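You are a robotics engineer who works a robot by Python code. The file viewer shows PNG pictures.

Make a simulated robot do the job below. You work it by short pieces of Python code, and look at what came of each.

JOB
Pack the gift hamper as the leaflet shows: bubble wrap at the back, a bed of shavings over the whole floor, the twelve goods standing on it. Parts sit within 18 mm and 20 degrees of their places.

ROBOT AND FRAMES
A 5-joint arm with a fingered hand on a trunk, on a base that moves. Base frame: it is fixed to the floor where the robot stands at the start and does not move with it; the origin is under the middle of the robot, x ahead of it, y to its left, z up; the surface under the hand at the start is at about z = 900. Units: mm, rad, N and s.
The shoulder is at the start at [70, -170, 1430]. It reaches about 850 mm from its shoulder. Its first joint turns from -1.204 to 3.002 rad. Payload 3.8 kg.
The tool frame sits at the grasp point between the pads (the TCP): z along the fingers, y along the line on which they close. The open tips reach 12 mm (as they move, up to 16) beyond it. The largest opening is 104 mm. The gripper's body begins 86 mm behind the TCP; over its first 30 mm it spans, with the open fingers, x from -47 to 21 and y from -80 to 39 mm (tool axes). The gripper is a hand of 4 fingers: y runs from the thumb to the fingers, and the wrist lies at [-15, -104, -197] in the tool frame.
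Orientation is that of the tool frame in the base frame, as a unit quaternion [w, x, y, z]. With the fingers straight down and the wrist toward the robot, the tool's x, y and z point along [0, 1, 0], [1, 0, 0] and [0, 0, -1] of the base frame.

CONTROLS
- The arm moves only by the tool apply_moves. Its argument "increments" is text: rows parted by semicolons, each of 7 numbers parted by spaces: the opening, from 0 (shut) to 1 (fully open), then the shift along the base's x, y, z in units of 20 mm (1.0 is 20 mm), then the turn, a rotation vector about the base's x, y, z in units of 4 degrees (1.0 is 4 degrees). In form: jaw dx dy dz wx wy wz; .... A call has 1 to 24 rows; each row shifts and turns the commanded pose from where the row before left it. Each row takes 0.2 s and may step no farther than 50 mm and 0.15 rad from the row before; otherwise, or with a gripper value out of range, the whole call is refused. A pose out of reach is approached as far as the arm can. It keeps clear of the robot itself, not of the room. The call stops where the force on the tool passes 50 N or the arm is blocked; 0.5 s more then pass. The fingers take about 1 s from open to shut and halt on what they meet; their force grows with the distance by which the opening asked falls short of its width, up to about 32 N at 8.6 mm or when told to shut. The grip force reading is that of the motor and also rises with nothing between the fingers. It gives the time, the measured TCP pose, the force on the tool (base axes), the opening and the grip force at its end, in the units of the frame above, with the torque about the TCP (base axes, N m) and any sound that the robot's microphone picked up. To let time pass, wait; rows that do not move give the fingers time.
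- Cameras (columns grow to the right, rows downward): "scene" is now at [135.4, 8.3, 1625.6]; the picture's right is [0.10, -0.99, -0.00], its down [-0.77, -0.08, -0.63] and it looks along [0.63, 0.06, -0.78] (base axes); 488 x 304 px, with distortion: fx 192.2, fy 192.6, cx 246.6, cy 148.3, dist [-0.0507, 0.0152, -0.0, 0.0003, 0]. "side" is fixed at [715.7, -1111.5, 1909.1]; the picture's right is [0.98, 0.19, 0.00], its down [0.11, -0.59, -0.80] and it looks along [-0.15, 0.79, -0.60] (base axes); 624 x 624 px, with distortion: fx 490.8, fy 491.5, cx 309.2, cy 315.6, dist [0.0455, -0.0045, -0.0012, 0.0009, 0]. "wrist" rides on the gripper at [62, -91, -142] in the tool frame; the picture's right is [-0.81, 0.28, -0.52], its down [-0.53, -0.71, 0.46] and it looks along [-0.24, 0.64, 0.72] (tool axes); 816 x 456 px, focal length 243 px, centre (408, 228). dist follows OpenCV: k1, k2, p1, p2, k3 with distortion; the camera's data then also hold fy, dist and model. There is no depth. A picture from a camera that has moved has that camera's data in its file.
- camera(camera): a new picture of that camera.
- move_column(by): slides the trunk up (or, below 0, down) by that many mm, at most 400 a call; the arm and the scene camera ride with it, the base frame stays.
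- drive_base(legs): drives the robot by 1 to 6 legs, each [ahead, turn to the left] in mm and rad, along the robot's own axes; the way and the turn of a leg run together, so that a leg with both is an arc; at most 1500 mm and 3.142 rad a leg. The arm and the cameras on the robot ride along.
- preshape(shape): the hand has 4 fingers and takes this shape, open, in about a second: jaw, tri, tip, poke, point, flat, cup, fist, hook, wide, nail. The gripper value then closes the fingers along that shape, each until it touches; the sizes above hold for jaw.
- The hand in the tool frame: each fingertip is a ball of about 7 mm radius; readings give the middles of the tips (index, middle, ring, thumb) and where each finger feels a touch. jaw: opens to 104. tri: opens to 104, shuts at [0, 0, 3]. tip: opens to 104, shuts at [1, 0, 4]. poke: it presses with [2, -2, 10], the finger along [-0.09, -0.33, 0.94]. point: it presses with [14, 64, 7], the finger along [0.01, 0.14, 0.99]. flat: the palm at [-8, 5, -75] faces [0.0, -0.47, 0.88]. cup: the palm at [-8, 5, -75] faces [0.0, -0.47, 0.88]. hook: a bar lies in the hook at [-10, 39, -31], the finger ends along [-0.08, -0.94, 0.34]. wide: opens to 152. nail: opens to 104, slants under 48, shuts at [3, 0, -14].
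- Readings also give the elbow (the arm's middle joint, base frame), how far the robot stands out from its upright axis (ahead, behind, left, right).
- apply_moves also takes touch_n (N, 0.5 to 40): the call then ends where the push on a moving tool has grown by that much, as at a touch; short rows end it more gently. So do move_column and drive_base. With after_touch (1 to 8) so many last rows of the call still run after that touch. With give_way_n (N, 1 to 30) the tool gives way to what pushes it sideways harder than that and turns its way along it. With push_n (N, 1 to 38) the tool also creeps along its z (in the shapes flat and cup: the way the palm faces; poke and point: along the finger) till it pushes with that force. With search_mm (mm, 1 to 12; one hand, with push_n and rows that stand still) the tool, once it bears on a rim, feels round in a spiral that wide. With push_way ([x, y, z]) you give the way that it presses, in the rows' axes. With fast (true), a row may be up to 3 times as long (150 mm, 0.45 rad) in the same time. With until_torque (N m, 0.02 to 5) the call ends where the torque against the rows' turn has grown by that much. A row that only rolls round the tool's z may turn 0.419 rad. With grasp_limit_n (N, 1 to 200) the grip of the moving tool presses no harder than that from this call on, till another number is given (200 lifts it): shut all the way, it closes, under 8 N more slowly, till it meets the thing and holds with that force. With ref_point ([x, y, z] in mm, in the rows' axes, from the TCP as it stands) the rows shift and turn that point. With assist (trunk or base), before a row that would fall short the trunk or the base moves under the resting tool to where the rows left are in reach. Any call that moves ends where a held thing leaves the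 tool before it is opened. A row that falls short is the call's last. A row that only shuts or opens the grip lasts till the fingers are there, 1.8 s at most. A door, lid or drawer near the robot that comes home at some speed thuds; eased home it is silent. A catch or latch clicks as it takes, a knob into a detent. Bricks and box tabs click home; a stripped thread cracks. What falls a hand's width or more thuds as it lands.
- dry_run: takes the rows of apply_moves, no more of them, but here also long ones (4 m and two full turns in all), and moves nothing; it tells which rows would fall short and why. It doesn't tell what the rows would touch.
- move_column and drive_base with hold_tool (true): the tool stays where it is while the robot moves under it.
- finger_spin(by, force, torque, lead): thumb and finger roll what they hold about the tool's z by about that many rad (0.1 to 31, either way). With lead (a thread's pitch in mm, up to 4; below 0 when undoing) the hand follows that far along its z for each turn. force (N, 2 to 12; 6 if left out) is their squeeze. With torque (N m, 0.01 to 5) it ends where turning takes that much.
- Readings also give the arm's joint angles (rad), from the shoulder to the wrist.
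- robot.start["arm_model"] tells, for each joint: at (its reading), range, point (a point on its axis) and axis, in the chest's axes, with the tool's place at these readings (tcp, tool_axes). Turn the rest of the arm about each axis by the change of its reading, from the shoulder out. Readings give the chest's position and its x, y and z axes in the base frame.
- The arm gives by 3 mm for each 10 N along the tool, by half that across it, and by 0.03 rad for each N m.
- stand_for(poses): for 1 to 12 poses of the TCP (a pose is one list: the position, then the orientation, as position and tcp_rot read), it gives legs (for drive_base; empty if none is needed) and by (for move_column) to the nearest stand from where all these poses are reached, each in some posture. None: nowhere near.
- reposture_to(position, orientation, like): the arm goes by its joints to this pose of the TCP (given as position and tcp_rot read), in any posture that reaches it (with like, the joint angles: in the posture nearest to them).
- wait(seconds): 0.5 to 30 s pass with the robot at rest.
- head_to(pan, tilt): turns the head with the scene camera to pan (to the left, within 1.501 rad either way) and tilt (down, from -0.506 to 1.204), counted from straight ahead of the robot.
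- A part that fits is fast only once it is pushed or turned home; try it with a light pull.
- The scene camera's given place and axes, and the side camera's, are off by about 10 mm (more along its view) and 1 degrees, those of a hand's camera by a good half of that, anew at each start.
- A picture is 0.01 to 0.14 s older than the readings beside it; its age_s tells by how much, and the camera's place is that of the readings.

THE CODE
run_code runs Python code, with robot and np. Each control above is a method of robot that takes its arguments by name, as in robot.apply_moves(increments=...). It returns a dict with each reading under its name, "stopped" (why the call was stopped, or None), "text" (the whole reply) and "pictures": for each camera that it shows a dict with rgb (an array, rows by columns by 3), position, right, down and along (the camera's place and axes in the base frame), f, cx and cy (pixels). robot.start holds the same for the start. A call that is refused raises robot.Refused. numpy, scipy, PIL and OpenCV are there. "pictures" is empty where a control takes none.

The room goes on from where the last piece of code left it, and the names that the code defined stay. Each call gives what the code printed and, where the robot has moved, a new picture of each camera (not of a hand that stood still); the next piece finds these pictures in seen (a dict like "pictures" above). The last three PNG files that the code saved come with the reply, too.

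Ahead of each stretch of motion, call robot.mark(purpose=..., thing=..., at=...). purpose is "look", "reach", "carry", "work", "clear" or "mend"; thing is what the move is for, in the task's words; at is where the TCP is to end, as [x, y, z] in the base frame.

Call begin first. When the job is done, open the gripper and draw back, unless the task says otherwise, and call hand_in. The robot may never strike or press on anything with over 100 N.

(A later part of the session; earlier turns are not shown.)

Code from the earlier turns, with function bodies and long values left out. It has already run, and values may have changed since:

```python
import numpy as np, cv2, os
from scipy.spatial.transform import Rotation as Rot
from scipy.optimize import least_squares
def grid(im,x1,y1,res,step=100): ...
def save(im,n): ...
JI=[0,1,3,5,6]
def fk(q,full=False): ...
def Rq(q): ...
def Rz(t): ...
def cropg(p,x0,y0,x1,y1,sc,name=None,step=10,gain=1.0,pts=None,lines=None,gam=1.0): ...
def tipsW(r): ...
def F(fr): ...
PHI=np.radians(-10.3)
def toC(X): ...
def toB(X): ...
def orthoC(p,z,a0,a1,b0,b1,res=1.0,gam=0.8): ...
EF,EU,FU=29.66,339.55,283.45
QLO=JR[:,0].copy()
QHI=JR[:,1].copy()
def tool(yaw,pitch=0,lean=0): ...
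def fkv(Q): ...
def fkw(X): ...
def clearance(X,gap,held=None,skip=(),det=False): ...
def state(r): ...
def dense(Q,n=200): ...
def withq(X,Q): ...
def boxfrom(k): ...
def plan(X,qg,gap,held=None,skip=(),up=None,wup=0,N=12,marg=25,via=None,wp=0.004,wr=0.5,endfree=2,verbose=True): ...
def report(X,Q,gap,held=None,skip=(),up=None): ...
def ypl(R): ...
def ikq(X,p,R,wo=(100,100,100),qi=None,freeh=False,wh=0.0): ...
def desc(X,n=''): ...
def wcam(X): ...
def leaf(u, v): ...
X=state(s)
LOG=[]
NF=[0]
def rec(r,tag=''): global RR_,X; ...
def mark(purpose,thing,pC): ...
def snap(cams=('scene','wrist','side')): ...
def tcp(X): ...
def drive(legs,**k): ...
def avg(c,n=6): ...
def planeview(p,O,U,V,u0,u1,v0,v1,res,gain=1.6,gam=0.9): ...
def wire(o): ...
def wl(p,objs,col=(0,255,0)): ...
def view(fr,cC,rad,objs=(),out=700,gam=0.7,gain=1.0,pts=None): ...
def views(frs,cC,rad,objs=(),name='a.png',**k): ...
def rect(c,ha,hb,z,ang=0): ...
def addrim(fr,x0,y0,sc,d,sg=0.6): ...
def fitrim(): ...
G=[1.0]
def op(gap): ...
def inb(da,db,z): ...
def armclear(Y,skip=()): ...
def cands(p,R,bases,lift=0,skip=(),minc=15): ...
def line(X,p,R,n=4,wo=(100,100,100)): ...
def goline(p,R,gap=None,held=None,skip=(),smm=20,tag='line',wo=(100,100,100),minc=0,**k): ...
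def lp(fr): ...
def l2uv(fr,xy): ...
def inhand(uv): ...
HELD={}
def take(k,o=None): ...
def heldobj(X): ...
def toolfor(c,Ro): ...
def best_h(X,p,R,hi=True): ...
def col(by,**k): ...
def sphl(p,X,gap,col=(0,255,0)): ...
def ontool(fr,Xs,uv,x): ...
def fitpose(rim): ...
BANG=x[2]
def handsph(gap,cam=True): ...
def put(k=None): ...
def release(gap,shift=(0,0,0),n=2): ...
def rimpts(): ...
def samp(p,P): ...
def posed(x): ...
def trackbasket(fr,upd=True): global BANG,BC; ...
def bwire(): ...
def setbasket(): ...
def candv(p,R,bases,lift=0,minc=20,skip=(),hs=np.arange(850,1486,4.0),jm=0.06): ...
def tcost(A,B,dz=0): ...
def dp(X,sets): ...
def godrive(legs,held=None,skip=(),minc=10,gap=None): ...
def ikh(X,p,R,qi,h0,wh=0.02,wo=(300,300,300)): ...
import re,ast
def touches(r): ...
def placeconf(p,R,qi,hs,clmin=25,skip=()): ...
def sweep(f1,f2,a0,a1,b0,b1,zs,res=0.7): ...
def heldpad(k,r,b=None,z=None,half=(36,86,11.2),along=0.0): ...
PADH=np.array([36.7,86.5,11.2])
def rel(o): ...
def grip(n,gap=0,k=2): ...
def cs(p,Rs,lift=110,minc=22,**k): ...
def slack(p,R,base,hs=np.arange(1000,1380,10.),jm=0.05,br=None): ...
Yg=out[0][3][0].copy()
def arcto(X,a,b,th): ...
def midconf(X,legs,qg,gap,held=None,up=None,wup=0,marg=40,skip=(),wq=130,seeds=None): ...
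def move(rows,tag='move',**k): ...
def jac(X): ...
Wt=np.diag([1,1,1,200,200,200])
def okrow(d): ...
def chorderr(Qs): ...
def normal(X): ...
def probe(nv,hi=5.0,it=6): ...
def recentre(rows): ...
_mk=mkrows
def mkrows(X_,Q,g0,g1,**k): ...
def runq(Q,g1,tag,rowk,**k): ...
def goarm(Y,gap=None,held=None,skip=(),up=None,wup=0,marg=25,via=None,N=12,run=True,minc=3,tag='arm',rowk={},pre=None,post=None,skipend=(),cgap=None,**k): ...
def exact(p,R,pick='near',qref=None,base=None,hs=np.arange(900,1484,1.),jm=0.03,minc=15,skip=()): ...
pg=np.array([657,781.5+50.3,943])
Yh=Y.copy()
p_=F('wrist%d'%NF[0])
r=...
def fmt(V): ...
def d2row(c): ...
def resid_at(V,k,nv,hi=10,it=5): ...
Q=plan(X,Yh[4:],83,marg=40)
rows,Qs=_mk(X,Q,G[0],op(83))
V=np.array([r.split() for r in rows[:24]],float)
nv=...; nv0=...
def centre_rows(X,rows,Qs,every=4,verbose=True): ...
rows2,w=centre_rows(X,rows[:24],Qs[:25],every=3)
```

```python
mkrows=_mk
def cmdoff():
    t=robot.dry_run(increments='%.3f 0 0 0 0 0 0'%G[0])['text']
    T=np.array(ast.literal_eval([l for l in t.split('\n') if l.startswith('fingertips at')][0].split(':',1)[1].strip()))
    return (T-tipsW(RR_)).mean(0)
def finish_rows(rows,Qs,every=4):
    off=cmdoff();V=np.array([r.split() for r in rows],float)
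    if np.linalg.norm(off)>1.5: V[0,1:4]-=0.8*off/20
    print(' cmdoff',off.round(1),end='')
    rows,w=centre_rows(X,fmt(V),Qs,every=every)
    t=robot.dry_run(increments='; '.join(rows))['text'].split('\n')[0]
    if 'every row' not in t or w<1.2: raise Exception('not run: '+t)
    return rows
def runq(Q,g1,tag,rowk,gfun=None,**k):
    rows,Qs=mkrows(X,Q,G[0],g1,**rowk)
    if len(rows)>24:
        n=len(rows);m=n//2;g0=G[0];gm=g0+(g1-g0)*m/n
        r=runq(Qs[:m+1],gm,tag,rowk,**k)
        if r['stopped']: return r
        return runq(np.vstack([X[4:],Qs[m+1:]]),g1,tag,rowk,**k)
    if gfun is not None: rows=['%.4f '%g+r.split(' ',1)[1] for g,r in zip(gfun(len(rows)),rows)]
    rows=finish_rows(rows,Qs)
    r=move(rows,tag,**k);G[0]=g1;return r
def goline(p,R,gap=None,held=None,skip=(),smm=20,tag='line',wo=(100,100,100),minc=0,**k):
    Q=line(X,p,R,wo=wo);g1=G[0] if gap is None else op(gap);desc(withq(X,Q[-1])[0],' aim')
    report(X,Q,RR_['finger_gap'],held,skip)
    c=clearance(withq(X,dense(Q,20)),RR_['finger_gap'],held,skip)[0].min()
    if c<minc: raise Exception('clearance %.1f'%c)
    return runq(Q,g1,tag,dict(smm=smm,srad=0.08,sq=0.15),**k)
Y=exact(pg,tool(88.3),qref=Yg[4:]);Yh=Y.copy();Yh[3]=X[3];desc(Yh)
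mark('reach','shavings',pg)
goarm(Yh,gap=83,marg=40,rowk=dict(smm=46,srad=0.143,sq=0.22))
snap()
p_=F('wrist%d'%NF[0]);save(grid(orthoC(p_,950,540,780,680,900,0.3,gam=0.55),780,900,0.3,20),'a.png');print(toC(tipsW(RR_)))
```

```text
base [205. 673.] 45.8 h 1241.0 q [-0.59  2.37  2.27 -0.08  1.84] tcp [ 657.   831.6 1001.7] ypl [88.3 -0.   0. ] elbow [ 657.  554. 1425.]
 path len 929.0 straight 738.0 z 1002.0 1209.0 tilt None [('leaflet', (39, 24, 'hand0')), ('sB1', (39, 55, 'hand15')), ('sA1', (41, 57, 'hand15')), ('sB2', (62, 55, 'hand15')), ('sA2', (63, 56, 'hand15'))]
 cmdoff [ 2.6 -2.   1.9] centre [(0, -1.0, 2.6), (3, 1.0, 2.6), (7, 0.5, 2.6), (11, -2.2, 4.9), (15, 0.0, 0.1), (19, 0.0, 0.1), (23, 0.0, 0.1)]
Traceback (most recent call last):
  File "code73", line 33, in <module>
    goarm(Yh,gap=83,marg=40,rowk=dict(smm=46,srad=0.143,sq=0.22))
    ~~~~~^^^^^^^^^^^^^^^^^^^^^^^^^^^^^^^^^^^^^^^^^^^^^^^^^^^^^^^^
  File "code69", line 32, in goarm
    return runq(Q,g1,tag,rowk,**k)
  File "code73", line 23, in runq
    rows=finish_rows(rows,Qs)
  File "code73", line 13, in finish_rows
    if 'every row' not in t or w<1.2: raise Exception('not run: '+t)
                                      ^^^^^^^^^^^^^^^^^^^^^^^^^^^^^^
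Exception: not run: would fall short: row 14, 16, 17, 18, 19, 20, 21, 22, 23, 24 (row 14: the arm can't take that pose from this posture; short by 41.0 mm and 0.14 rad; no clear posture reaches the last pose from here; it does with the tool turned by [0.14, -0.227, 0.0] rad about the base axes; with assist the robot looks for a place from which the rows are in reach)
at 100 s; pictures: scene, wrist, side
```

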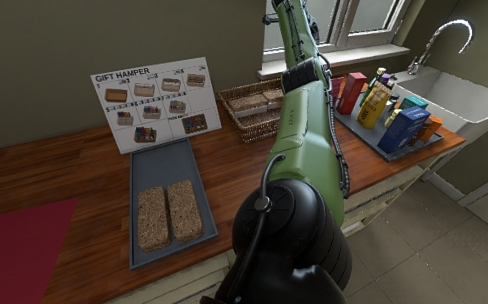

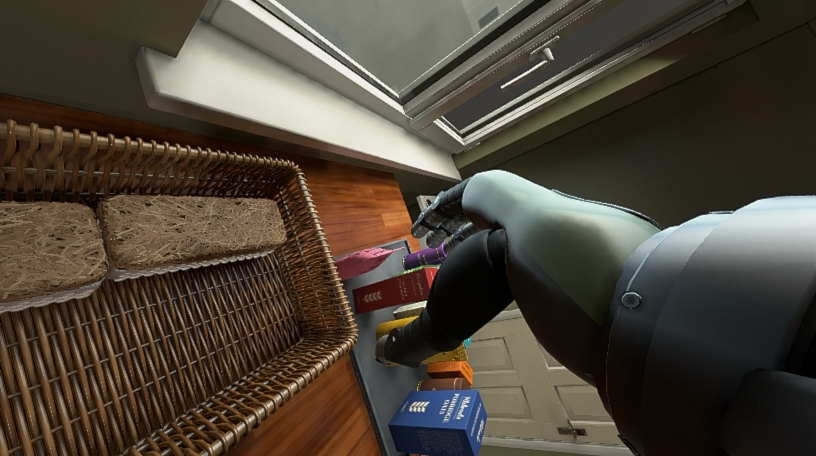

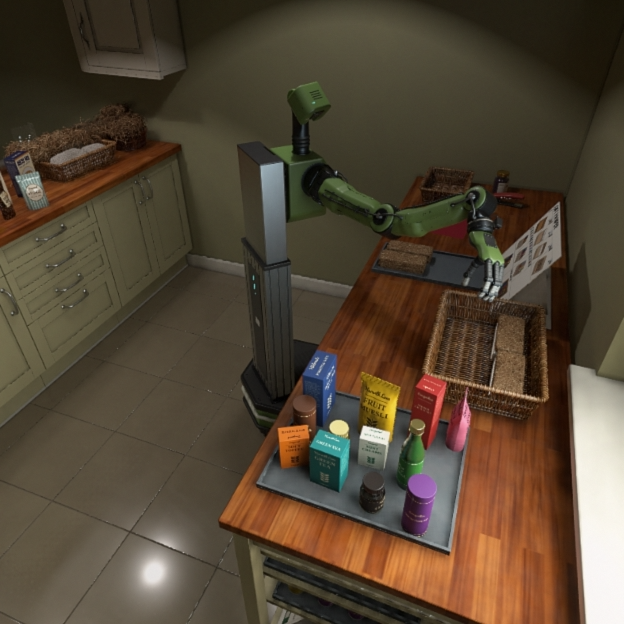

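```python
def finish_rows(rows,Qs,every=4):
    V=np.array([r.split() for r in rows],float);n=len(V);off=toC(cmdoff())
    x=np.r_[-0.7*off,0,0,0];P=np.diag([1.3**2]*3+[0.004**2]*3);XX=withq(X,Qs);_,R,_=fkw(XX)
    w1=Rot.from_rotvec(V[0,4:]*np.radians(4))
    def build(x):
        W=V.copy();W[0,1:4]+=toB(x[:3])/20;W[0,4:]=(Rot.from_rotvec(toB(x[3:]))*w1).as_rotvec()/np.radians(4);return W
    ks=sorted(set([0]+list(range(every-1,n-1,every))+[n-1]));info=[]
    if n<=4: ks=[n-1]
    for k in ks:
        nv=normal(XX[k+1]);a,b=resid_at(build(x),k,nv,hi=6.4,it=5);e=(a-b)/2;w=(a+b)/2;info.append((k,round(e,1),round(w,1)))
        if w<0.6: continue
        T=np.eye(6);T[3:,3:]=R[k+1]@R[1].T;H=nv@Wt@Wt@T;sg=0.25+0.6*max(0,w-2.9)+(1.0 if min(a,b)<0.2 else 0)
        K=P@H/(H@P@H+sg**2);x=x+K*e;P=P-np.outer(K,H@P)
    print(' cmdoff',off.round(1),'corr',x[:3].round(1),(x[3:]*1000).round(0),info)
    rows=fmt(build(x));t=robot.dry_run(increments='; '.join(rows))['text'].split('\n')[0]
    if 'every row' not in t: raise Exception('not run: '+t)
    return rows
goarm(Yh,gap=83,marg=40,rowk=dict(smm=46,srad=0.143,sq=0.22))
snap()
p_=F('wrist%d'%NF[0]);save(grid(orthoC(p_,950,540,780,680,900,0.3,gam=0.55),780,900,0.3,20),'a.png');print(toC(tipsW(RR_)))
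```

```text
path len 929.0 straight 738.0 z 1002.0 1209.0 tilt None [('leaflet', (39, 24, 'hand0')), ('sB1', (39, 55, 'hand15')), ('sA1', (41, 57, 'hand15')), ('sB2', (62, 55, 'hand15')), ('sA2', (63, 56, 'hand15'))]
 cmdoff [ 2.9 -1.5  1.9] corr [-1.6 -0.3 -1.4] [ 0.  0. -0.] [(0, -0.8, 2.5), (3, 0.9, 2.6), (7, -0.5, 2.6), (11, 2.2, 4.1), (15, 0.0, 0.1), (19, 0.0, 0.1), (23, 0.0, 0.1)]
Traceback (most recent call last):
  File "code74", line 19, in <module>
    goarm(Yh,gap=83,marg=40,rowk=dict(smm=46,srad=0.143,sq=0.22))
    ~~~~~^^^^^^^^^^^^^^^^^^^^^^^^^^^^^^^^^^^^^^^^^^^^^^^^^^^^^^^^
  File "code69", line 32, in goarm
    return runq(Q,g1,tag,rowk,**k)
  File "code73", line 23, in runq
    rows=finish_rows(rows,Qs)
  File "code74", line 17, in finish_rows
    if 'every row' not in t: raise Exception('not run: '+t)
                             ^^^^^^^^^^^^^^^^^^^^^^^^^^^^^^
Exception: not run: would fall short: row 13, 15, 16, 17, 18, 19, 20, 21, 22, 23, 24 (row 13: the arm can't take that pose from this posture; short by 27.0 mm and 0.105 rad; no clear posture reaches the last pose from here; it does with the tool turned by [0.14, -0.227, 0.0] rad about the base axes; with assist the robot looks for a place from which the rows are in reach)
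at 100 s; pictures: scene, wrist, side
```

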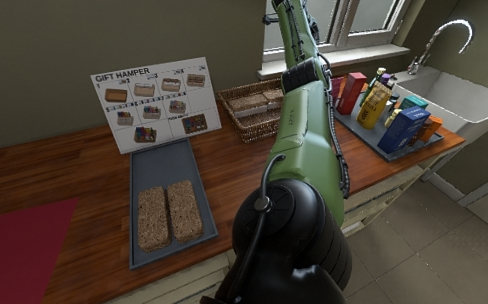

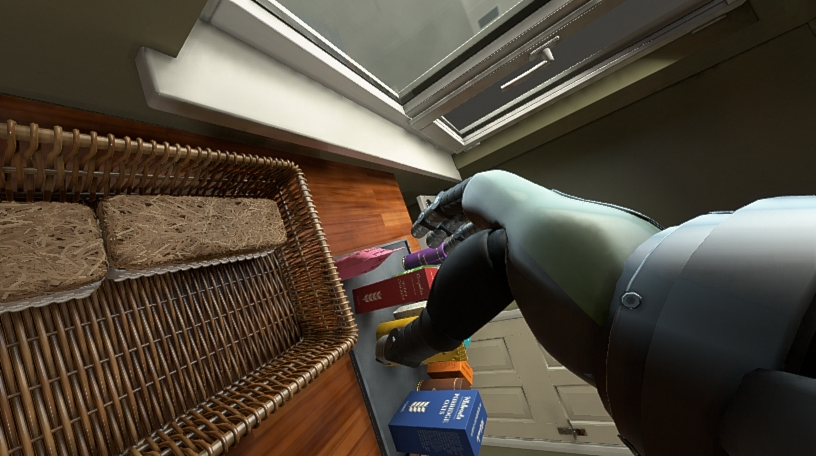

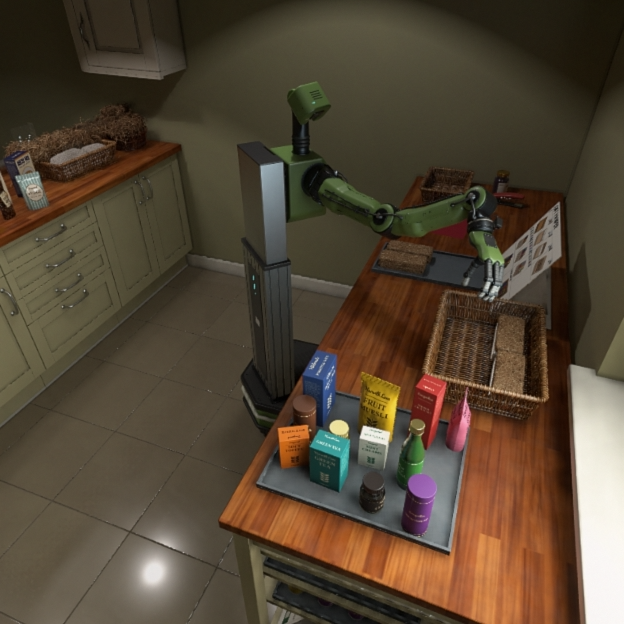

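```python
Q=plan(X,Yh[4:],83,marg=40,verbose=False);rows,Qs=mkrows(X,Q,G[0],G[0],smm=46,srad=0.143,sq=0.22)
V=np.array([r.split() for r in rows],float);off=cmdoff();V[0,1:4]-=0.7*off/20
z0=np.r_[G[0],np.zeros(6)][None];nv=normal(X)
for k in (1,4,8,11):
    W=np.vstack([V[:k],-V[1:k][::-1]*np.r_[-1,np.ones(6)],z0]) if k>1 else np.vstack([V[:1],z0])
    print('there and back',k,resid_at(W,len(W)-1,nv,hi=8))
XX=withq(X,Qs)
for k in range(7,16):
    nv=normal(XX[k+1]);nv*=np.sign(-nv[0]);W=np.vstack([V[:k+1],z0])
    print(k,Qs[k+1].round(2),(Wt@nv).round(2),resid_at(V,k,nv,hi=8),resid_at(W,k+1,nv,hi=8))
```

```text
there and back 1 [4.625, 3.625]
there and back 4 [4.625, 2.875]
there and back 8 [0.125, 0.125]
there and back 11 [0.125, 0.125]
7 [ 0.16  1.36  1.54 -1.39  0.82] [-0.45 -0.4   0.08  0.38  0.15  0.68] [2.875, 2.375] [4.625, 3.875]
8 [ 0.06  1.38  1.64 -1.33  0.88] [-0.4  -0.43  0.15  0.38  0.29  0.64] [3.375, 1.875] [4.375, 4.375]
9 [-0.02  1.41  1.72 -1.27  0.95] [-0.35 -0.44  0.21  0.35  0.43  0.58] [2.875, 2.625] [3.875, 4.625]
10 [-0.1   1.45  1.8  -1.2   1.01] [-0.29 -0.43  0.27  0.28  0.58  0.5 ] [2.125, 3.125] [3.875, 4.625]
11 [-0.18  1.49  1.87 -1.12  1.08] [-0.19 -0.34  0.33  0.16  0.78  0.33] [2.625, 6.875] [4.125, 7.875]
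12 [-0.25  1.54  1.93 -1.04  1.15] [-0.29 -0.49 -0.05  0.26 -0.56  0.54] [0.125, 5.375] [3.375, 7.375]
13 [-0.31  1.6   1.99 -0.96  1.21] [-0.3  -0.63  0.29  0.18  0.32  0.54] [2.375, 3.375] [3.375, 3.625]
14 [-0.37  1.67  2.03 -0.87  1.28] [-0.25 -0.62  0.37  0.07  0.47  0.43] [2.625, 2.375] [2.875, 4.375]
15 [-0.42  1.74  2.07 -0.78  1.35] [-0.22 -0.63  0.41 -0.03  0.51  0.35] [0.875, 4.375] [2.375, 4.375]
at 100 s; pictures: scene, wrist, side
```

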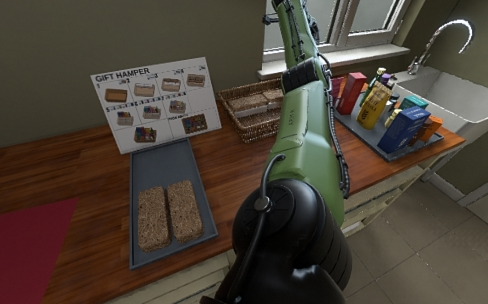

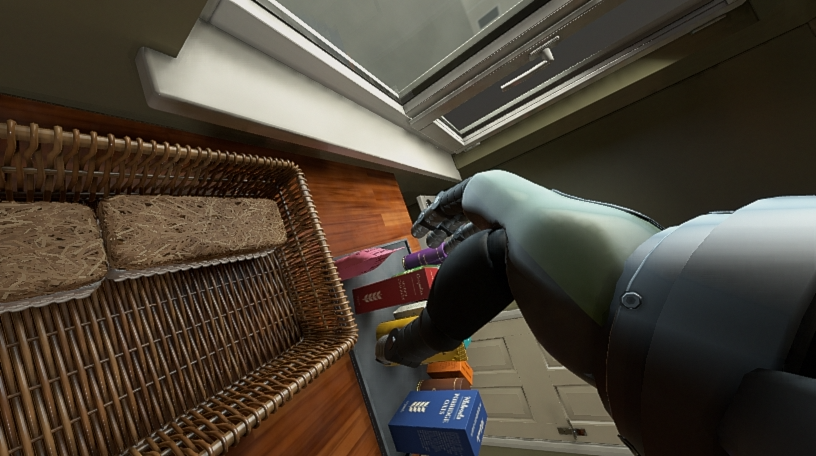

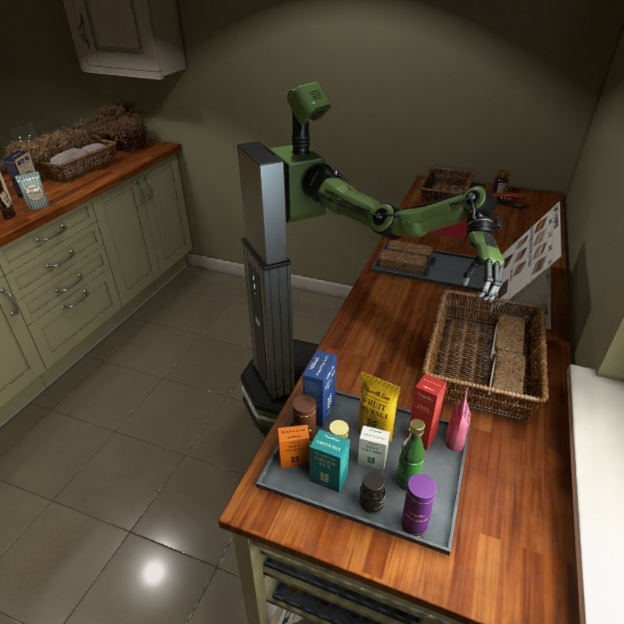

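```python
def sing(Q):
    e=Q[...,2];Wf=EF-EF*np.cos(e)+FU*np.sin(e);Wu=EU+EF*np.sin(e)+FU*np.cos(e)
    return np.hypot(np.cos(Q[...,1]),np.sin(e+Q[...,3]-np.arctan2(Wf,Wu)))
def plan(X,qg,gap,held=None,skip=(),up=None,wup=0,N=12,marg=25,via=None,wp=0.004,wr=0.5,verbose=True):
    qs=X[4:];K=[qs]+([] if via is None else [np.array(v) for v in via])+[np.array(qg)]
    K=np.array(K);d=np.r_[0,np.cumsum(np.linalg.norm(np.diff(K,axis=0),axis=1)+1e-9)];t=np.linspace(0,d[-1],N+1)
    Qi=np.stack([np.interp(t,d,K[:,j]) for j in range(5)],1)
    De,_=clearance(withq(X,Qi[[0,-1]]),gap,held,skip);u=np.linspace(0,1,2*N+1)[:,None]
    M=np.minimum(np.minimum(De[0]+u*400,De[1]+(1-u)*400),marg);se=sing(Qi[[0,-1]]);SM=np.minimum(0.33,np.minimum(se[0]+u[:,0],se[1]+1-u[:,0]))
    def res(x):
        Q=np.vstack([qs,x.reshape(-1,5),qg]);Q2=np.zeros((2*N+1,5));Q2[::2]=Q;Q2[1::2]=(Q[1:]+Q[:-1])/2
        XX=withq(X,Q2);p,R,_=fkw(XX);D,_=clearance(XX,gap,held,skip)
        r=[np.diff(Q,axis=0).ravel(),3*np.diff(Q,2,axis=0).ravel(),wp*np.diff(p[::2],axis=0).ravel(),3*wp*np.diff(p[::2],2,axis=0).ravel(),wr*np.diff(R[::2],axis=0).ravel(),0.05*np.maximum(M-D,0).ravel(),4*np.maximum(SM-sing(Q2),0)]
        if up is not None: r.append(wup*(R@up)[:,:2].ravel())
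        return np.concatenate(r)
    lo=np.tile(QLO+0.03,N-1);hi=np.tile(QHI-0.03,N-1);best=None
    bump=np.sin(np.linspace(0,np.pi,N+1))[:,None]*np.array([0,0,0,1,0])
    for sgn in ((0,) if sing(dense(Qi,50)).min()>0.33 else (0.45,-0.45)):
        so=least_squares(res,np.clip((Qi+sgn*bump)[1:-1].ravel(),lo+1e-6,hi-1e-6),bounds=(lo,hi),max_nfev=40)
        if best is None or so.cost<best.cost: best=so
    Q=np.vstack([qs,best.x.reshape(-1,5),qg])
    if verbose: report(X,Q,gap,held,skip,up)
    return Q
def mkrows(X,Q,g0,g1,smm=42,srad=0.125,sq=0.2):
    D=dense(Q);p,R,_=fkv(D)
    st=np.maximum(np.maximum(np.linalg.norm(np.diff(p,axis=0),axis=1)/smm,Rot.from_matrix(R[1:]@R[:-1].transpose(0,2,1)).magnitude()/srad),np.abs(np.diff(D,axis=0)).max(1)/sq)
    c=np.r_[0,np.cumsum(st)];tot=c[-1];n=2
    while True:
        i=np.arange(n);w=np.minimum(1,np.minimum((i+1)*0.27,(n-i)*0.33))
        if w.sum()>=tot: break
        n+=1
    u=np.r_[0,np.cumsum(w)]/w.sum()*tot
    Qs=np.stack([np.interp(u,c,D[:,j]) for j in range(5)],1);p,R,_=fkv(Qs);Rb=Rz(X[2]+PHI)
    dp=np.diff(p,axis=0)@Rb.T/20;dw=Rot.from_matrix(R[1:]@R[:-1].transpose(0,2,1)).as_rotvec()@Rb.T/np.radians(4)
    g=np.linspace(g0,g1,n+1)[1:] if g0 is not None else np.full(n,g1)
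    return [' '.join(['%.4f'%g[i]]+['%.4f'%v for v in np.r_[dp[i],dw[i]]]) for i in range(n)],Qs
def runq(Q,g1,tag,rowk,gfun=None,tries=3,**k):
    rows,Qs=mkrows(X,Q,G[0],g1,**rowk)
    if len(rows)>24:
        n=len(rows);m=n//2;g0=G[0];gm=g0+(g1-g0)*m/n
        r=runq(Qs[:m+1],gm,tag,rowk,**k)
        if r['stopped']: return r
        return runq(np.vstack([X[4:],Qs[m+1:]]),g1,tag,rowk,**k)
    if gfun is not None: rows=['%.4f '%g+r.split(' ',1)[1] for g,r in zip(gfun(len(rows)),rows)]
    rows=finish_rows(rows,Qs)
    r=rec(robot.apply_moves(increments='; '.join(rows),**k),tag)
    if 'out of reach' in r['text'] and not r['stopped']:
        i=np.linalg.norm(Qs-X[4:],axis=1).argmin();G[0]=float(rows[min(i,len(rows)-1)].split()[0])
        if tries==0 or np.linalg.norm(Qs[i]-X[4:])>0.25: raise Exception('fell short')
        rk=dict(smm=42,srad=0.125,sq=0.2);rk.update(rowk);rk={a:b*0.8 for a,b in rk.items()}
        return runq(np.vstack([X[4:],Qs[min(i+1,len(Qs)-1):]]),g1,tag,rk,tries=tries-1,**k)
    G[0]=g1;return r
Q=goarm(Yh,gap=83,marg=40,run=False);print(sing(dense(Q)).min());print(Q.round(2))
runq(Q,op(83),'arm',{})
snap()
p_=F('wrist%d'%NF[0]);save(grid(orthoC(p_,950,540,780,680,900,0.3,gam=0.55),780,900,0.3,20),'a.png');print(toC(tipsW(RR_)))
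```

```text
path len 910.0 straight 738.0 z 1002.0 1211.0 tilt None [('sB1', (40, 57, 'hand15')), ('sA1', (41, 58, 'hand15')), ('sB2', (62, 57, 'hand15')), ('sA2', (63, 57, 'hand15')), ('leaflet', (81, 27, 'hand0'))]
0.30497060885309524
[[ 0.97  1.49  0.73 -1.56  0.33]
 [ 0.69  1.44  0.95 -1.61  0.47]
 [ 0.43  1.44  1.19 -1.61  0.6 ]
 [ 0.19  1.47  1.42 -1.59  0.74]
 [-0.03  1.54  1.63 -1.54  0.88]
 [-0.22  1.64  1.8  -1.47  1.01]
 [-0.37  1.75  1.94 -1.37  1.13]
 [-0.48  1.87  2.05 -1.24  1.26]
 [-0.54  1.98  2.13 -1.06  1.37]
 [-0.57  2.07  2.19 -0.85  1.49]
 [-0.59  2.17  2.22 -0.61  1.6 ]
 [-0.59  2.26  2.25 -0.35  1.72]
 [-0.59  2.37  2.27 -0.08  1.84]]
 cmdoff [ 2.9 -1.5  1.9] corr [-1.9 -0.1 -1.7] [ 2.  1. -0.] [(0, -0.8, 2.5), (3, 1.0, 2.5), (7, -0.2, 2.5), (11, -1.0, 2.5), (14, 1.0, 2.7)]
arm t 104.0 stop None tcpC [ 986.4  582.6 1129.9] ypl [ 33.2  29.7 -59.4] F [-0.3 -0.1  0.2] gap 81.3 gf 0.1 base [204.8 672.2] 45.83 h 1241.1 q [-0.37  1.75  1.93 -1.36  1.13] ["joints allow a turn about the tool's z of: [0.0, 0.0]"]
 cmdoff [-2.   0.6 -0.9] corr [ 1.7 -0.2  0.3] [-0. -1.  0.] [(0, 0.0, 2.9), (3, 0.0, 3.9), (7, 0.1, 3.0), (11, -0.6, 2.5), (15, -0.2, 2.5), (16, -0.8, 2.5)]
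arm t 107.9 stop None tcpC [ 658.1  833.9 1003.7] ypl [88.4  0.1 -0.1] F [ 0.6  0.3 -0.2] gap 81.3 gf 0.0 base [204.5 675. ] 45.83 h 1242.5 q [-0.59  2.36  2.26 -0.07  1.83] ["joints allow a turn about the tool's z of: [0.0, 0.0]"]
frames ['scene21', 'wrist21', 'side21']
[[ 653.279  882.074  999.794]
 [ 669.929  883.6    999.928]
 [ 686.793  882.31  1003.757]
 [ 656.98   783.926 1000.791]]
at 108 s; pictures: scene, wrist, side, a.png
```

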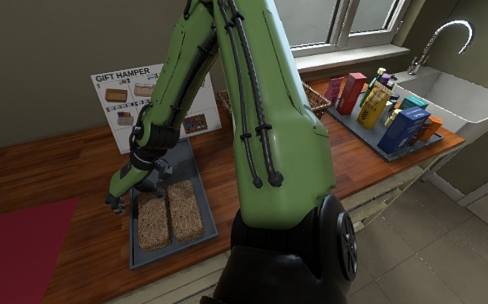

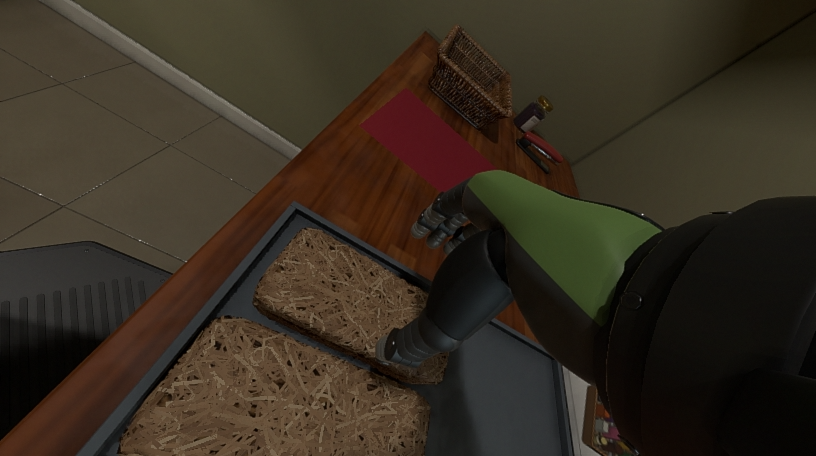

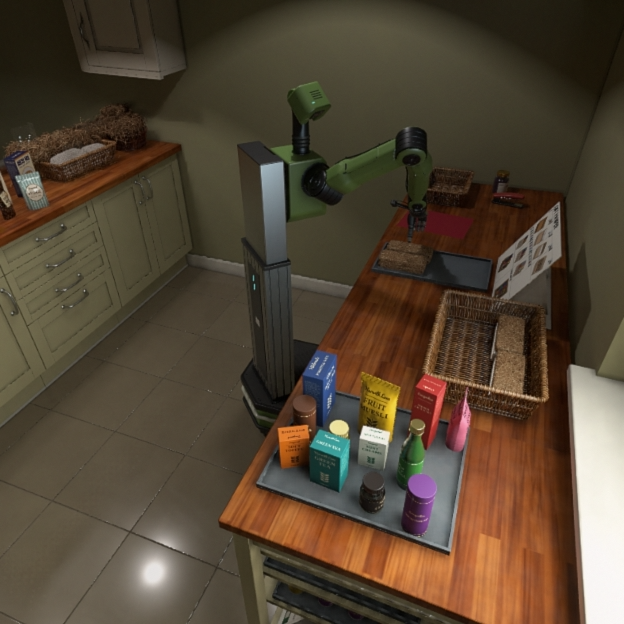

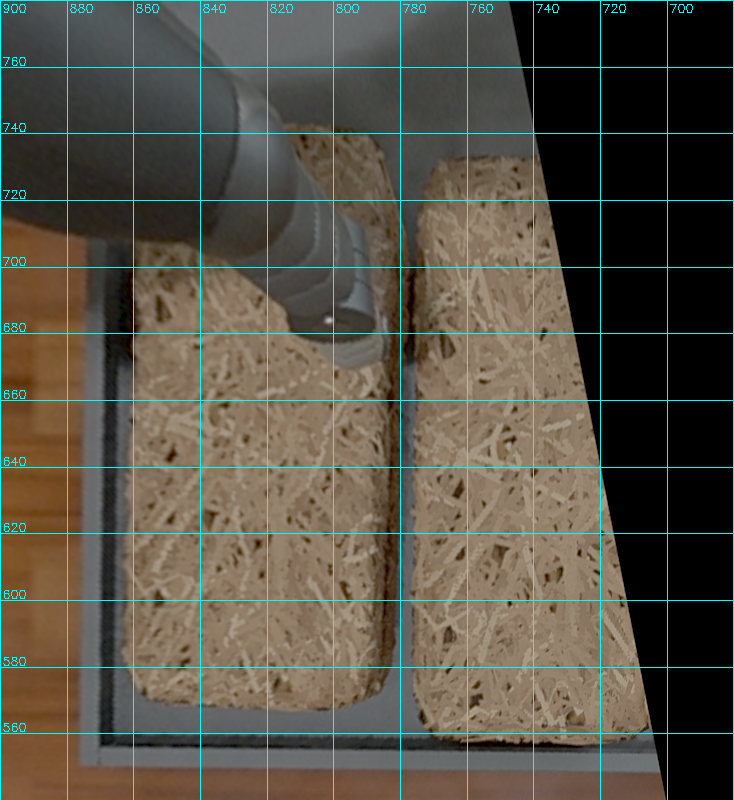

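```python
goline(tcp(X)+[-1,-2.2,-8],tool(88.4),wo=(60,60,60))
print(toC(tipsW(RR_))[3])
r=col(943-tcp(X)[2],touch_n=4)
if tcp(X)[2]<946:
    r=grip(8);snap(('wrist',))
    o=heldpad('sB1',r,z=939.8,half=PADH);o['c'][0]=655.5
    p_=F('wrist%d'%NF[0]);_=cropg(p_,200,150,560,420,4,'a.png',gam=0.6,gain=1.3,lines=wl(p_,[o]))
```

```text
aim base [205. 675.] 45.8 h 1242.0 q [-0.62  2.39  2.28 -0.12  1.86] tcp [657.1 831.7 995.7] ypl [86.9 -1.3 -0.7] elbow [ 658.  566. 1428.]
 path len 8.0 straight 8.0 z 996.0 1004.0 tilt None [('sB1', (36, 59, 'hand15')), ('sA1', (37, 59, 'hand15')), ('sB2', (58, 59, 'hand5')), ('sA2', (59, 59, 'hand15')), ('counter', (84, 59, 'hand5'))]
 cmdoff [-0.7 -2.6 -2.8] corr [0.6 1.  2.3] [-0. -0. -0.] [(1, -0.9, 2.6)]
line t 108.7 stop None tcpC [655.6 831.2 995.1] ypl [87.  -1.6 -0.8] F [0.8 1.2 0. ] gap 81.3 gf 0.1 base [202.7 673.4] 45.83 h 1239.7 q [-0.61  2.41  2.27 -0.11  1.87] ["joints allow a turn about the tool's z of: [0.0, 0.0]"]
[653.326 781.218 993.737]
col t 111.8 stop the force on the tool changed by as much as was asked; the commanded pose is now the measured one tcpC [658.4 829.7 958.7] ypl [87.1 -1.8 -0.8] F [-0.2  0.7  3.3] gap 84.0 gf 0.0 base [204.9 671.9] 45.84 h 1203.7 q [-0.62  2.41  2.27 -0.11  1.87] ['touch: [-, -, -, [3.9, -55.8, 10.0]]', 'stopped: the force on the tool changed by as much as was asked; the commanded pose is now the measured one']
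at 112 s; pictures: scene, wrist, side
```

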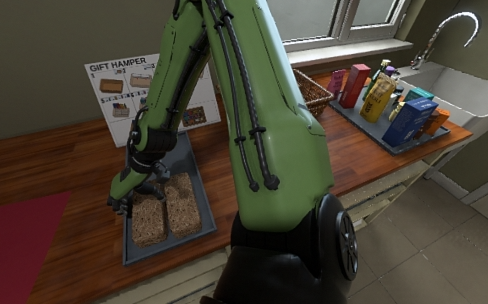

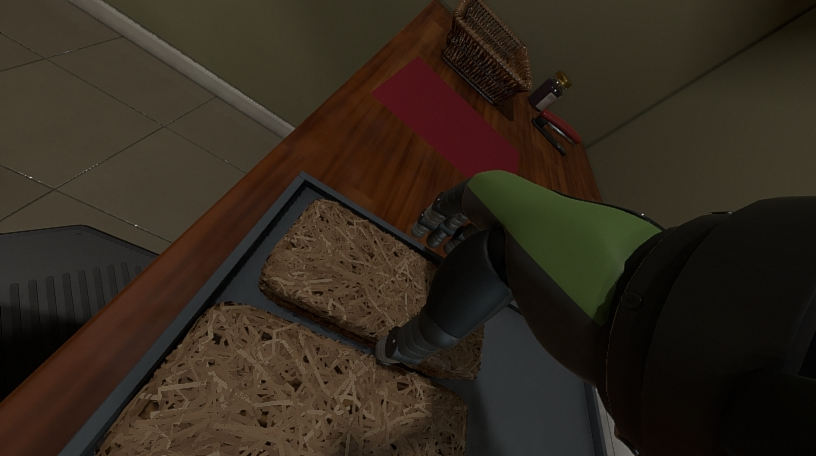

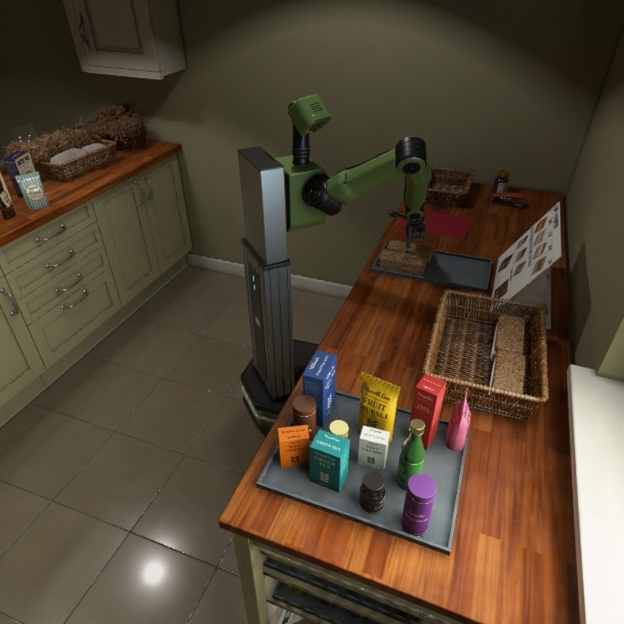

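```python
mark('mend','shavings',tcp(X)+[0,0,-15])
move(['%.4f 0 0 0.13 0 0 0'%G[0],'%.4f 0 0 0 0 0 0'%op(75),'%.4f 0 0 0 0 0 0'%op(75)],'ease');G[0]=op(75)
print(toC(tipsW(RR_)))
r=col(943-tcp(X)[2],touch_n=4)
if tcp(X)[2]<946:
    mark('reach','shavings',tcp(X))
    r=grip(8);snap(('wrist',))
    o=heldpad('sB1',r,z=939.8,half=PADH);o['c'][0]=655.5
    p_=F('wrist%d'%NF[0]);_=cropg(p_,200,150,560,420,4,'a.png',gam=0.6,gain=1.3,lines=wl(p_,[o]))
```

```text
ease t 113.4 stop None tcpC [656.8 832.2 960.1] ypl [87.  -1.6 -0.9] F [-0.   0.7  0.2] gap 74.0 gf 0.1 base [203.5 674.2] 45.84 h 1204.7 q [-0.61  2.41  2.27 -0.12  1.87] ['mean force: [-0.1, 0.22, -0.15]', "joints allow a turn about the tool's z of: [0.0, 0.0]"]
[[653.988 876.73  955.061]
 [670.606 876.656 955.294]
 [686.836 875.895 958.843]
 [655.317 786.78  958.005]]
col t 114.7 stop the force on the tool changed by as much as was asked; the commanded pose is now the measured one tcpC [659.3 831.3 957. ] ypl [87.  -1.6 -0.9] F [ 0.3 -0.2  0.1] gap 74.6 gf 0.1 base [205.5 673. ] 45.83 h 1200.9 q [-0.61  2.41  2.27 -0.11  1.87] ['stopped: the force on the tool changed by as much as was asked; the commanded pose is now the measured one']
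at 115 s; pictures: scene, wrist, side
```

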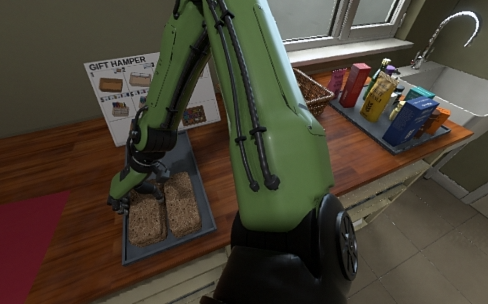

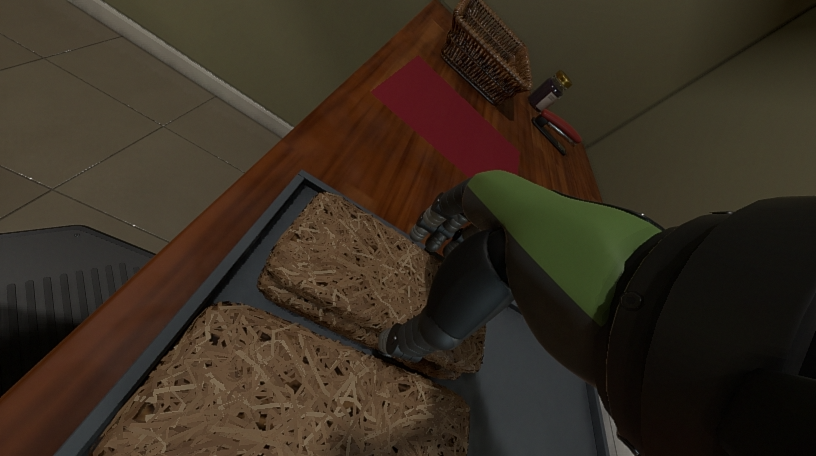

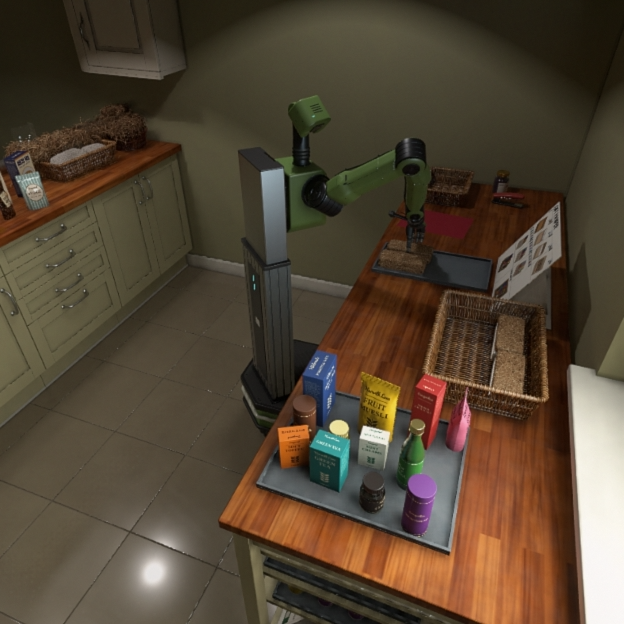

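```python
snap(('wrist',));p_=F('wrist%d'%NF[0]);tw=toC(tipsW(RR_));print(tw)
im=grid(orthoC(p_,950,540,780,720,900,0.3,gam=0.55),780,900,0.3,20)
for t in tw: cv2.circle(im,(int((900-t[1])/0.3),int((780-t[0])/0.3)),int(7/0.3),(255,0,0),1)
save(im,'a.png')
```

```text
frames ['wrist22']
[[656.502 875.764 951.961]
 [673.119 875.69  952.194]
 [689.349 874.929 955.743]
 [657.851 786.325 955.291]]
at 115 s; pictures: a.png
```

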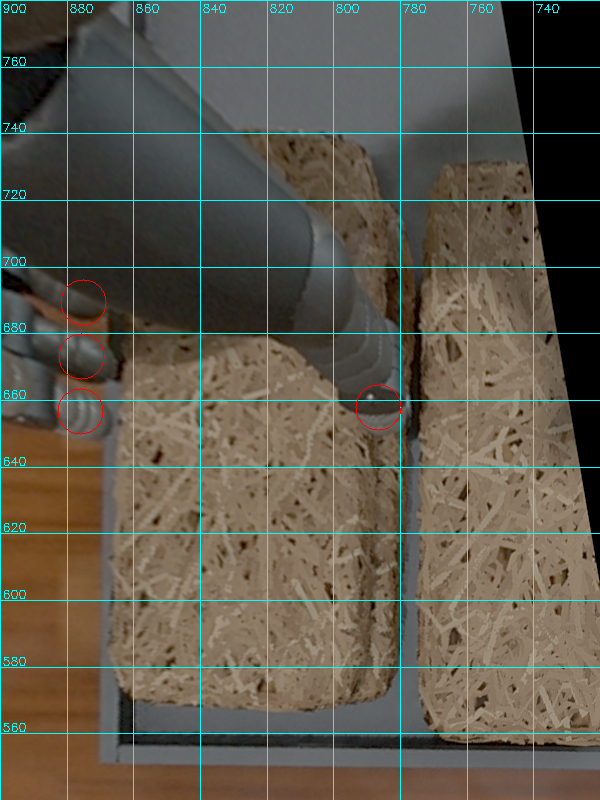

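```python
mark('reach','shavings',[659,831,943])
r=col(943-tcp(X)[2],touch_n=9)
if tcp(X)[2]<946:
    r=grip(8);snap(('wrist',))
    o=heldpad('sB1',r,z=939.8,half=PADH);o['c'][0]=655
    p_=F('wrist%d'%NF[0]);_=cropg(p_,200,150,560,420,4,'a.png',gam=0.6,gain=1.3,lines=wl(p_,[o]))
```

```text
col t 116.1 stop None tcpC [657.2 831.3 942.8] ypl [87.  -1.6 -0.9] F [-0.1 -0.6  0.1] gap 73.8 gf 0.0 base [203.4 673.1] 45.83 h 1186.8 q [-0.61  2.41  2.27 -0.11  1.87] []
grip t 117.9 stop None tcpC [657.3 831.1 942.4] ypl [87.  -1.6 -0.9] F [0.2 0.  2.6] gap 68.9 gf 8.1 base [202.9 673. ] 45.83 h 1186.8 q [-0.61  2.41  2.27 -0.11  1.87] ['mean force: [0.03, 0.05, 0.13]', 'touch: [[6.2, 37.8, 3.9], [-11.6, 37.2, 4.3], [-27.3, 36.9, -0.2], [0.1, -37.1, 2.6]]', "joints allow a turn about the tool's z of: [0.0, 0.0]"]
frames ['wrist23']
width 74.4 mid 0.10000000000000142
at 118 s; pictures: scene, wrist, side, a.png
```

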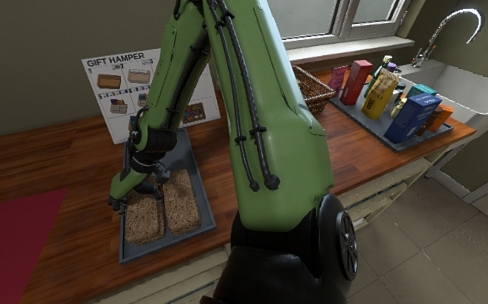

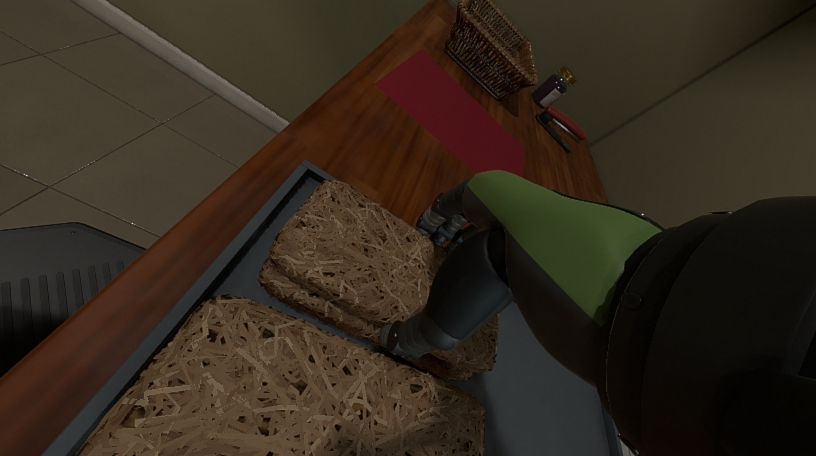

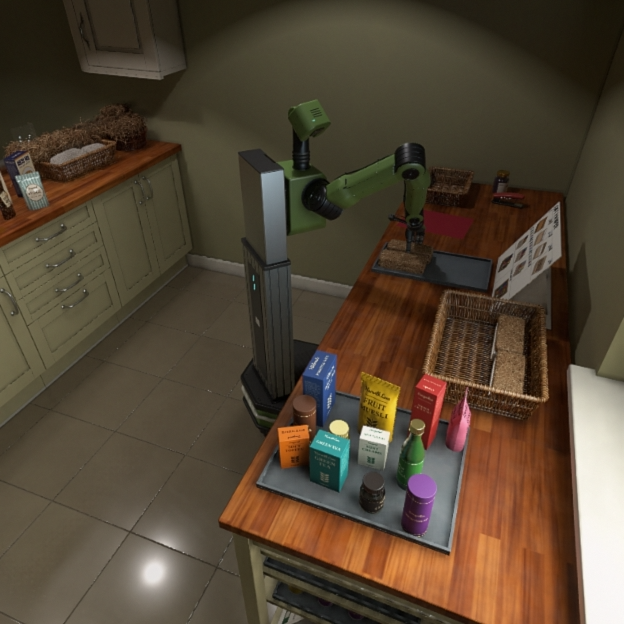

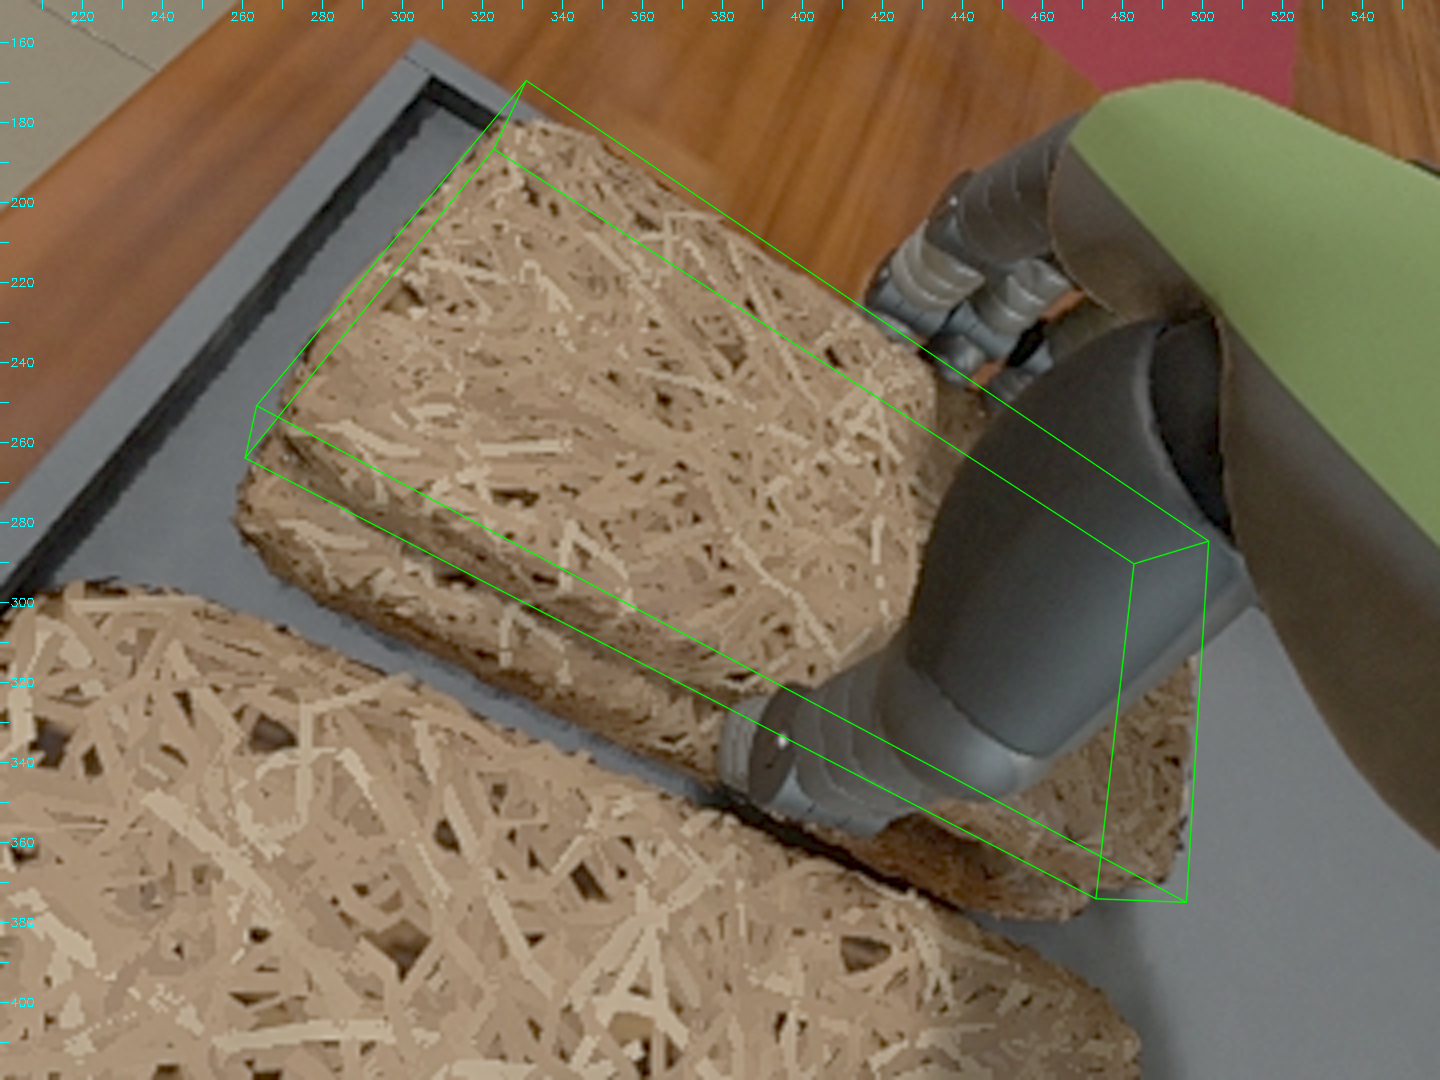

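```python
o['c'][0]=656;take('sB1',o)
def padtarget(da,db,z,pitch):
    """tool pose with the pad square to the basket; da,z for the TCP, db for the pad's middle"""
    R=tool(np.degrees(BANG),pitch);p=inb(da,db,z);p=p-Rz(BANG)[:,1]*((R@HELD['c'])@Rz(BANG)[:,1]);return p,R
for side,db,da in (('MR',-88.5,-27.5),('ML',89.5,-31.5)):
    p,R=padtarget(da,db,941,20)
    for t in (46,42,38,34,30):
        S=candv(p,R,[(X[0],X[1],np.radians(t))],minc=15,hs=np.arange(1000,1400,1.),jm=0.05)
        for Y in S[S[:,4]<0]:
            Y2=ikq(Y,p+[15,0,-3.5],R);desc(Y,side);print('    ',clearance(Y,70,HELD['S'],det=True)[:4],'push end',ypl(fkw(Y2)[1][0]).round(1),Y2[6].round(2),sing(Y[4:]).round(2))
```

```text
held sB1 [1.3 0.1 2.6] 40
MR base [203. 673.] 42.0 h 1224.0 q [-0.61  1.42  0.34  0.63  1.83] tcp [959.3 174.4 941. ] ypl [ 0.6 20.   0. ] elbow [ 588.  341. 1164.]
     [('pBR', (1, 0, 'hand6')), ('bw1', (11, 0, 'hand5')), ('basket#R', (13, 0, 'held')), ('basket#n', (14, 0, 'hand28'))] push end [-1.3 22.2 -2.5] 0.4 0.75
MR base [203. 673.] 38.0 h 1216.0 q [-0.63  1.48  0.49  0.54  1.86] tcp [959.4 174.4 941.1] ypl [ 0.6 20.   0. ] elbow [ 575.  320. 1174.]
     [('pBR', (1, 0, 'hand6')), ('bw1', (11, 0, 'hand5')), ('basket#R', (13, 0, 'held')), ('basket#n', (14, 0, 'hand28'))] push end [-1.5 23.  -2.8] 0.56 0.73
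MR base [203. 673.] 30.0 h 1164.0 q [-0.69  1.68  0.7   0.45  1.98] tcp [959.3 174.3 941. ] ypl [ 0.6 20.   0. ] elbow [ 556.  292. 1173.]
     [('pBR', (1, 0, 'hand6')), ('bw1', (11, 0, 'hand5')), ('basket#R', (13, 0, 'held')), ('basket#n', (14, 0, 'hand28'))] push end [-2.8 21.6 -4.1] 0.78 0.74
ML base [203. 673.] 38.0 h 1335.0 q [-0.53  1.32  1.19 -0.18  1.67] tcp [953.5 352.3 941. ] ypl [ 0.6 20.   0. ] elbow [ 551.  313. 1247.]
     [('pBL', (2, 0, 'hand6')), ('bw2', (11, 0, 'hand5')), ('basket#L', (12, 0, 'held')), ('basket#n', (14, 0, 'hand28'))] push end [ 0.4 23.6 -0.1] 1.12 0.52
ML base [203. 673.] 34.0 h 1284.0 q [-0.63  1.52  1.32 -0.23  1.86] tcp [953.8 352.4 941.3] ypl [ 0.6 20.1  0. ] elbow [ 557.  298. 1253.]
     [('pBL', (1, 0, 'hand6')), ('bw2', (11, 0, 'hand5')), ('basket#L', (12, 0, 'held')), ('basket#n', (14, 0, 'hand28'))] push end [ 0.6 26.4  0.4] 1.27 0.48
ML base [203. 673.] 30.0 h 1243.0 q [-0.7   1.71  1.39 -0.25  2.02] tcp [953.5 352.3 941. ] ypl [ 0.6 20.   0. ] elbow [ 562.  296. 1259.]
     [('pBL', (2, 0, 'hand6')), ('bw2', (11, 0, 'hand5')), ('basket#L', (12, 0, 'held')), ('basket#n', (14, 0, 'hand28'))] push end [-1.7 16.1 -2.3] 1.31 0.51
at 118 s; pictures: none, as the robot has not moved
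```

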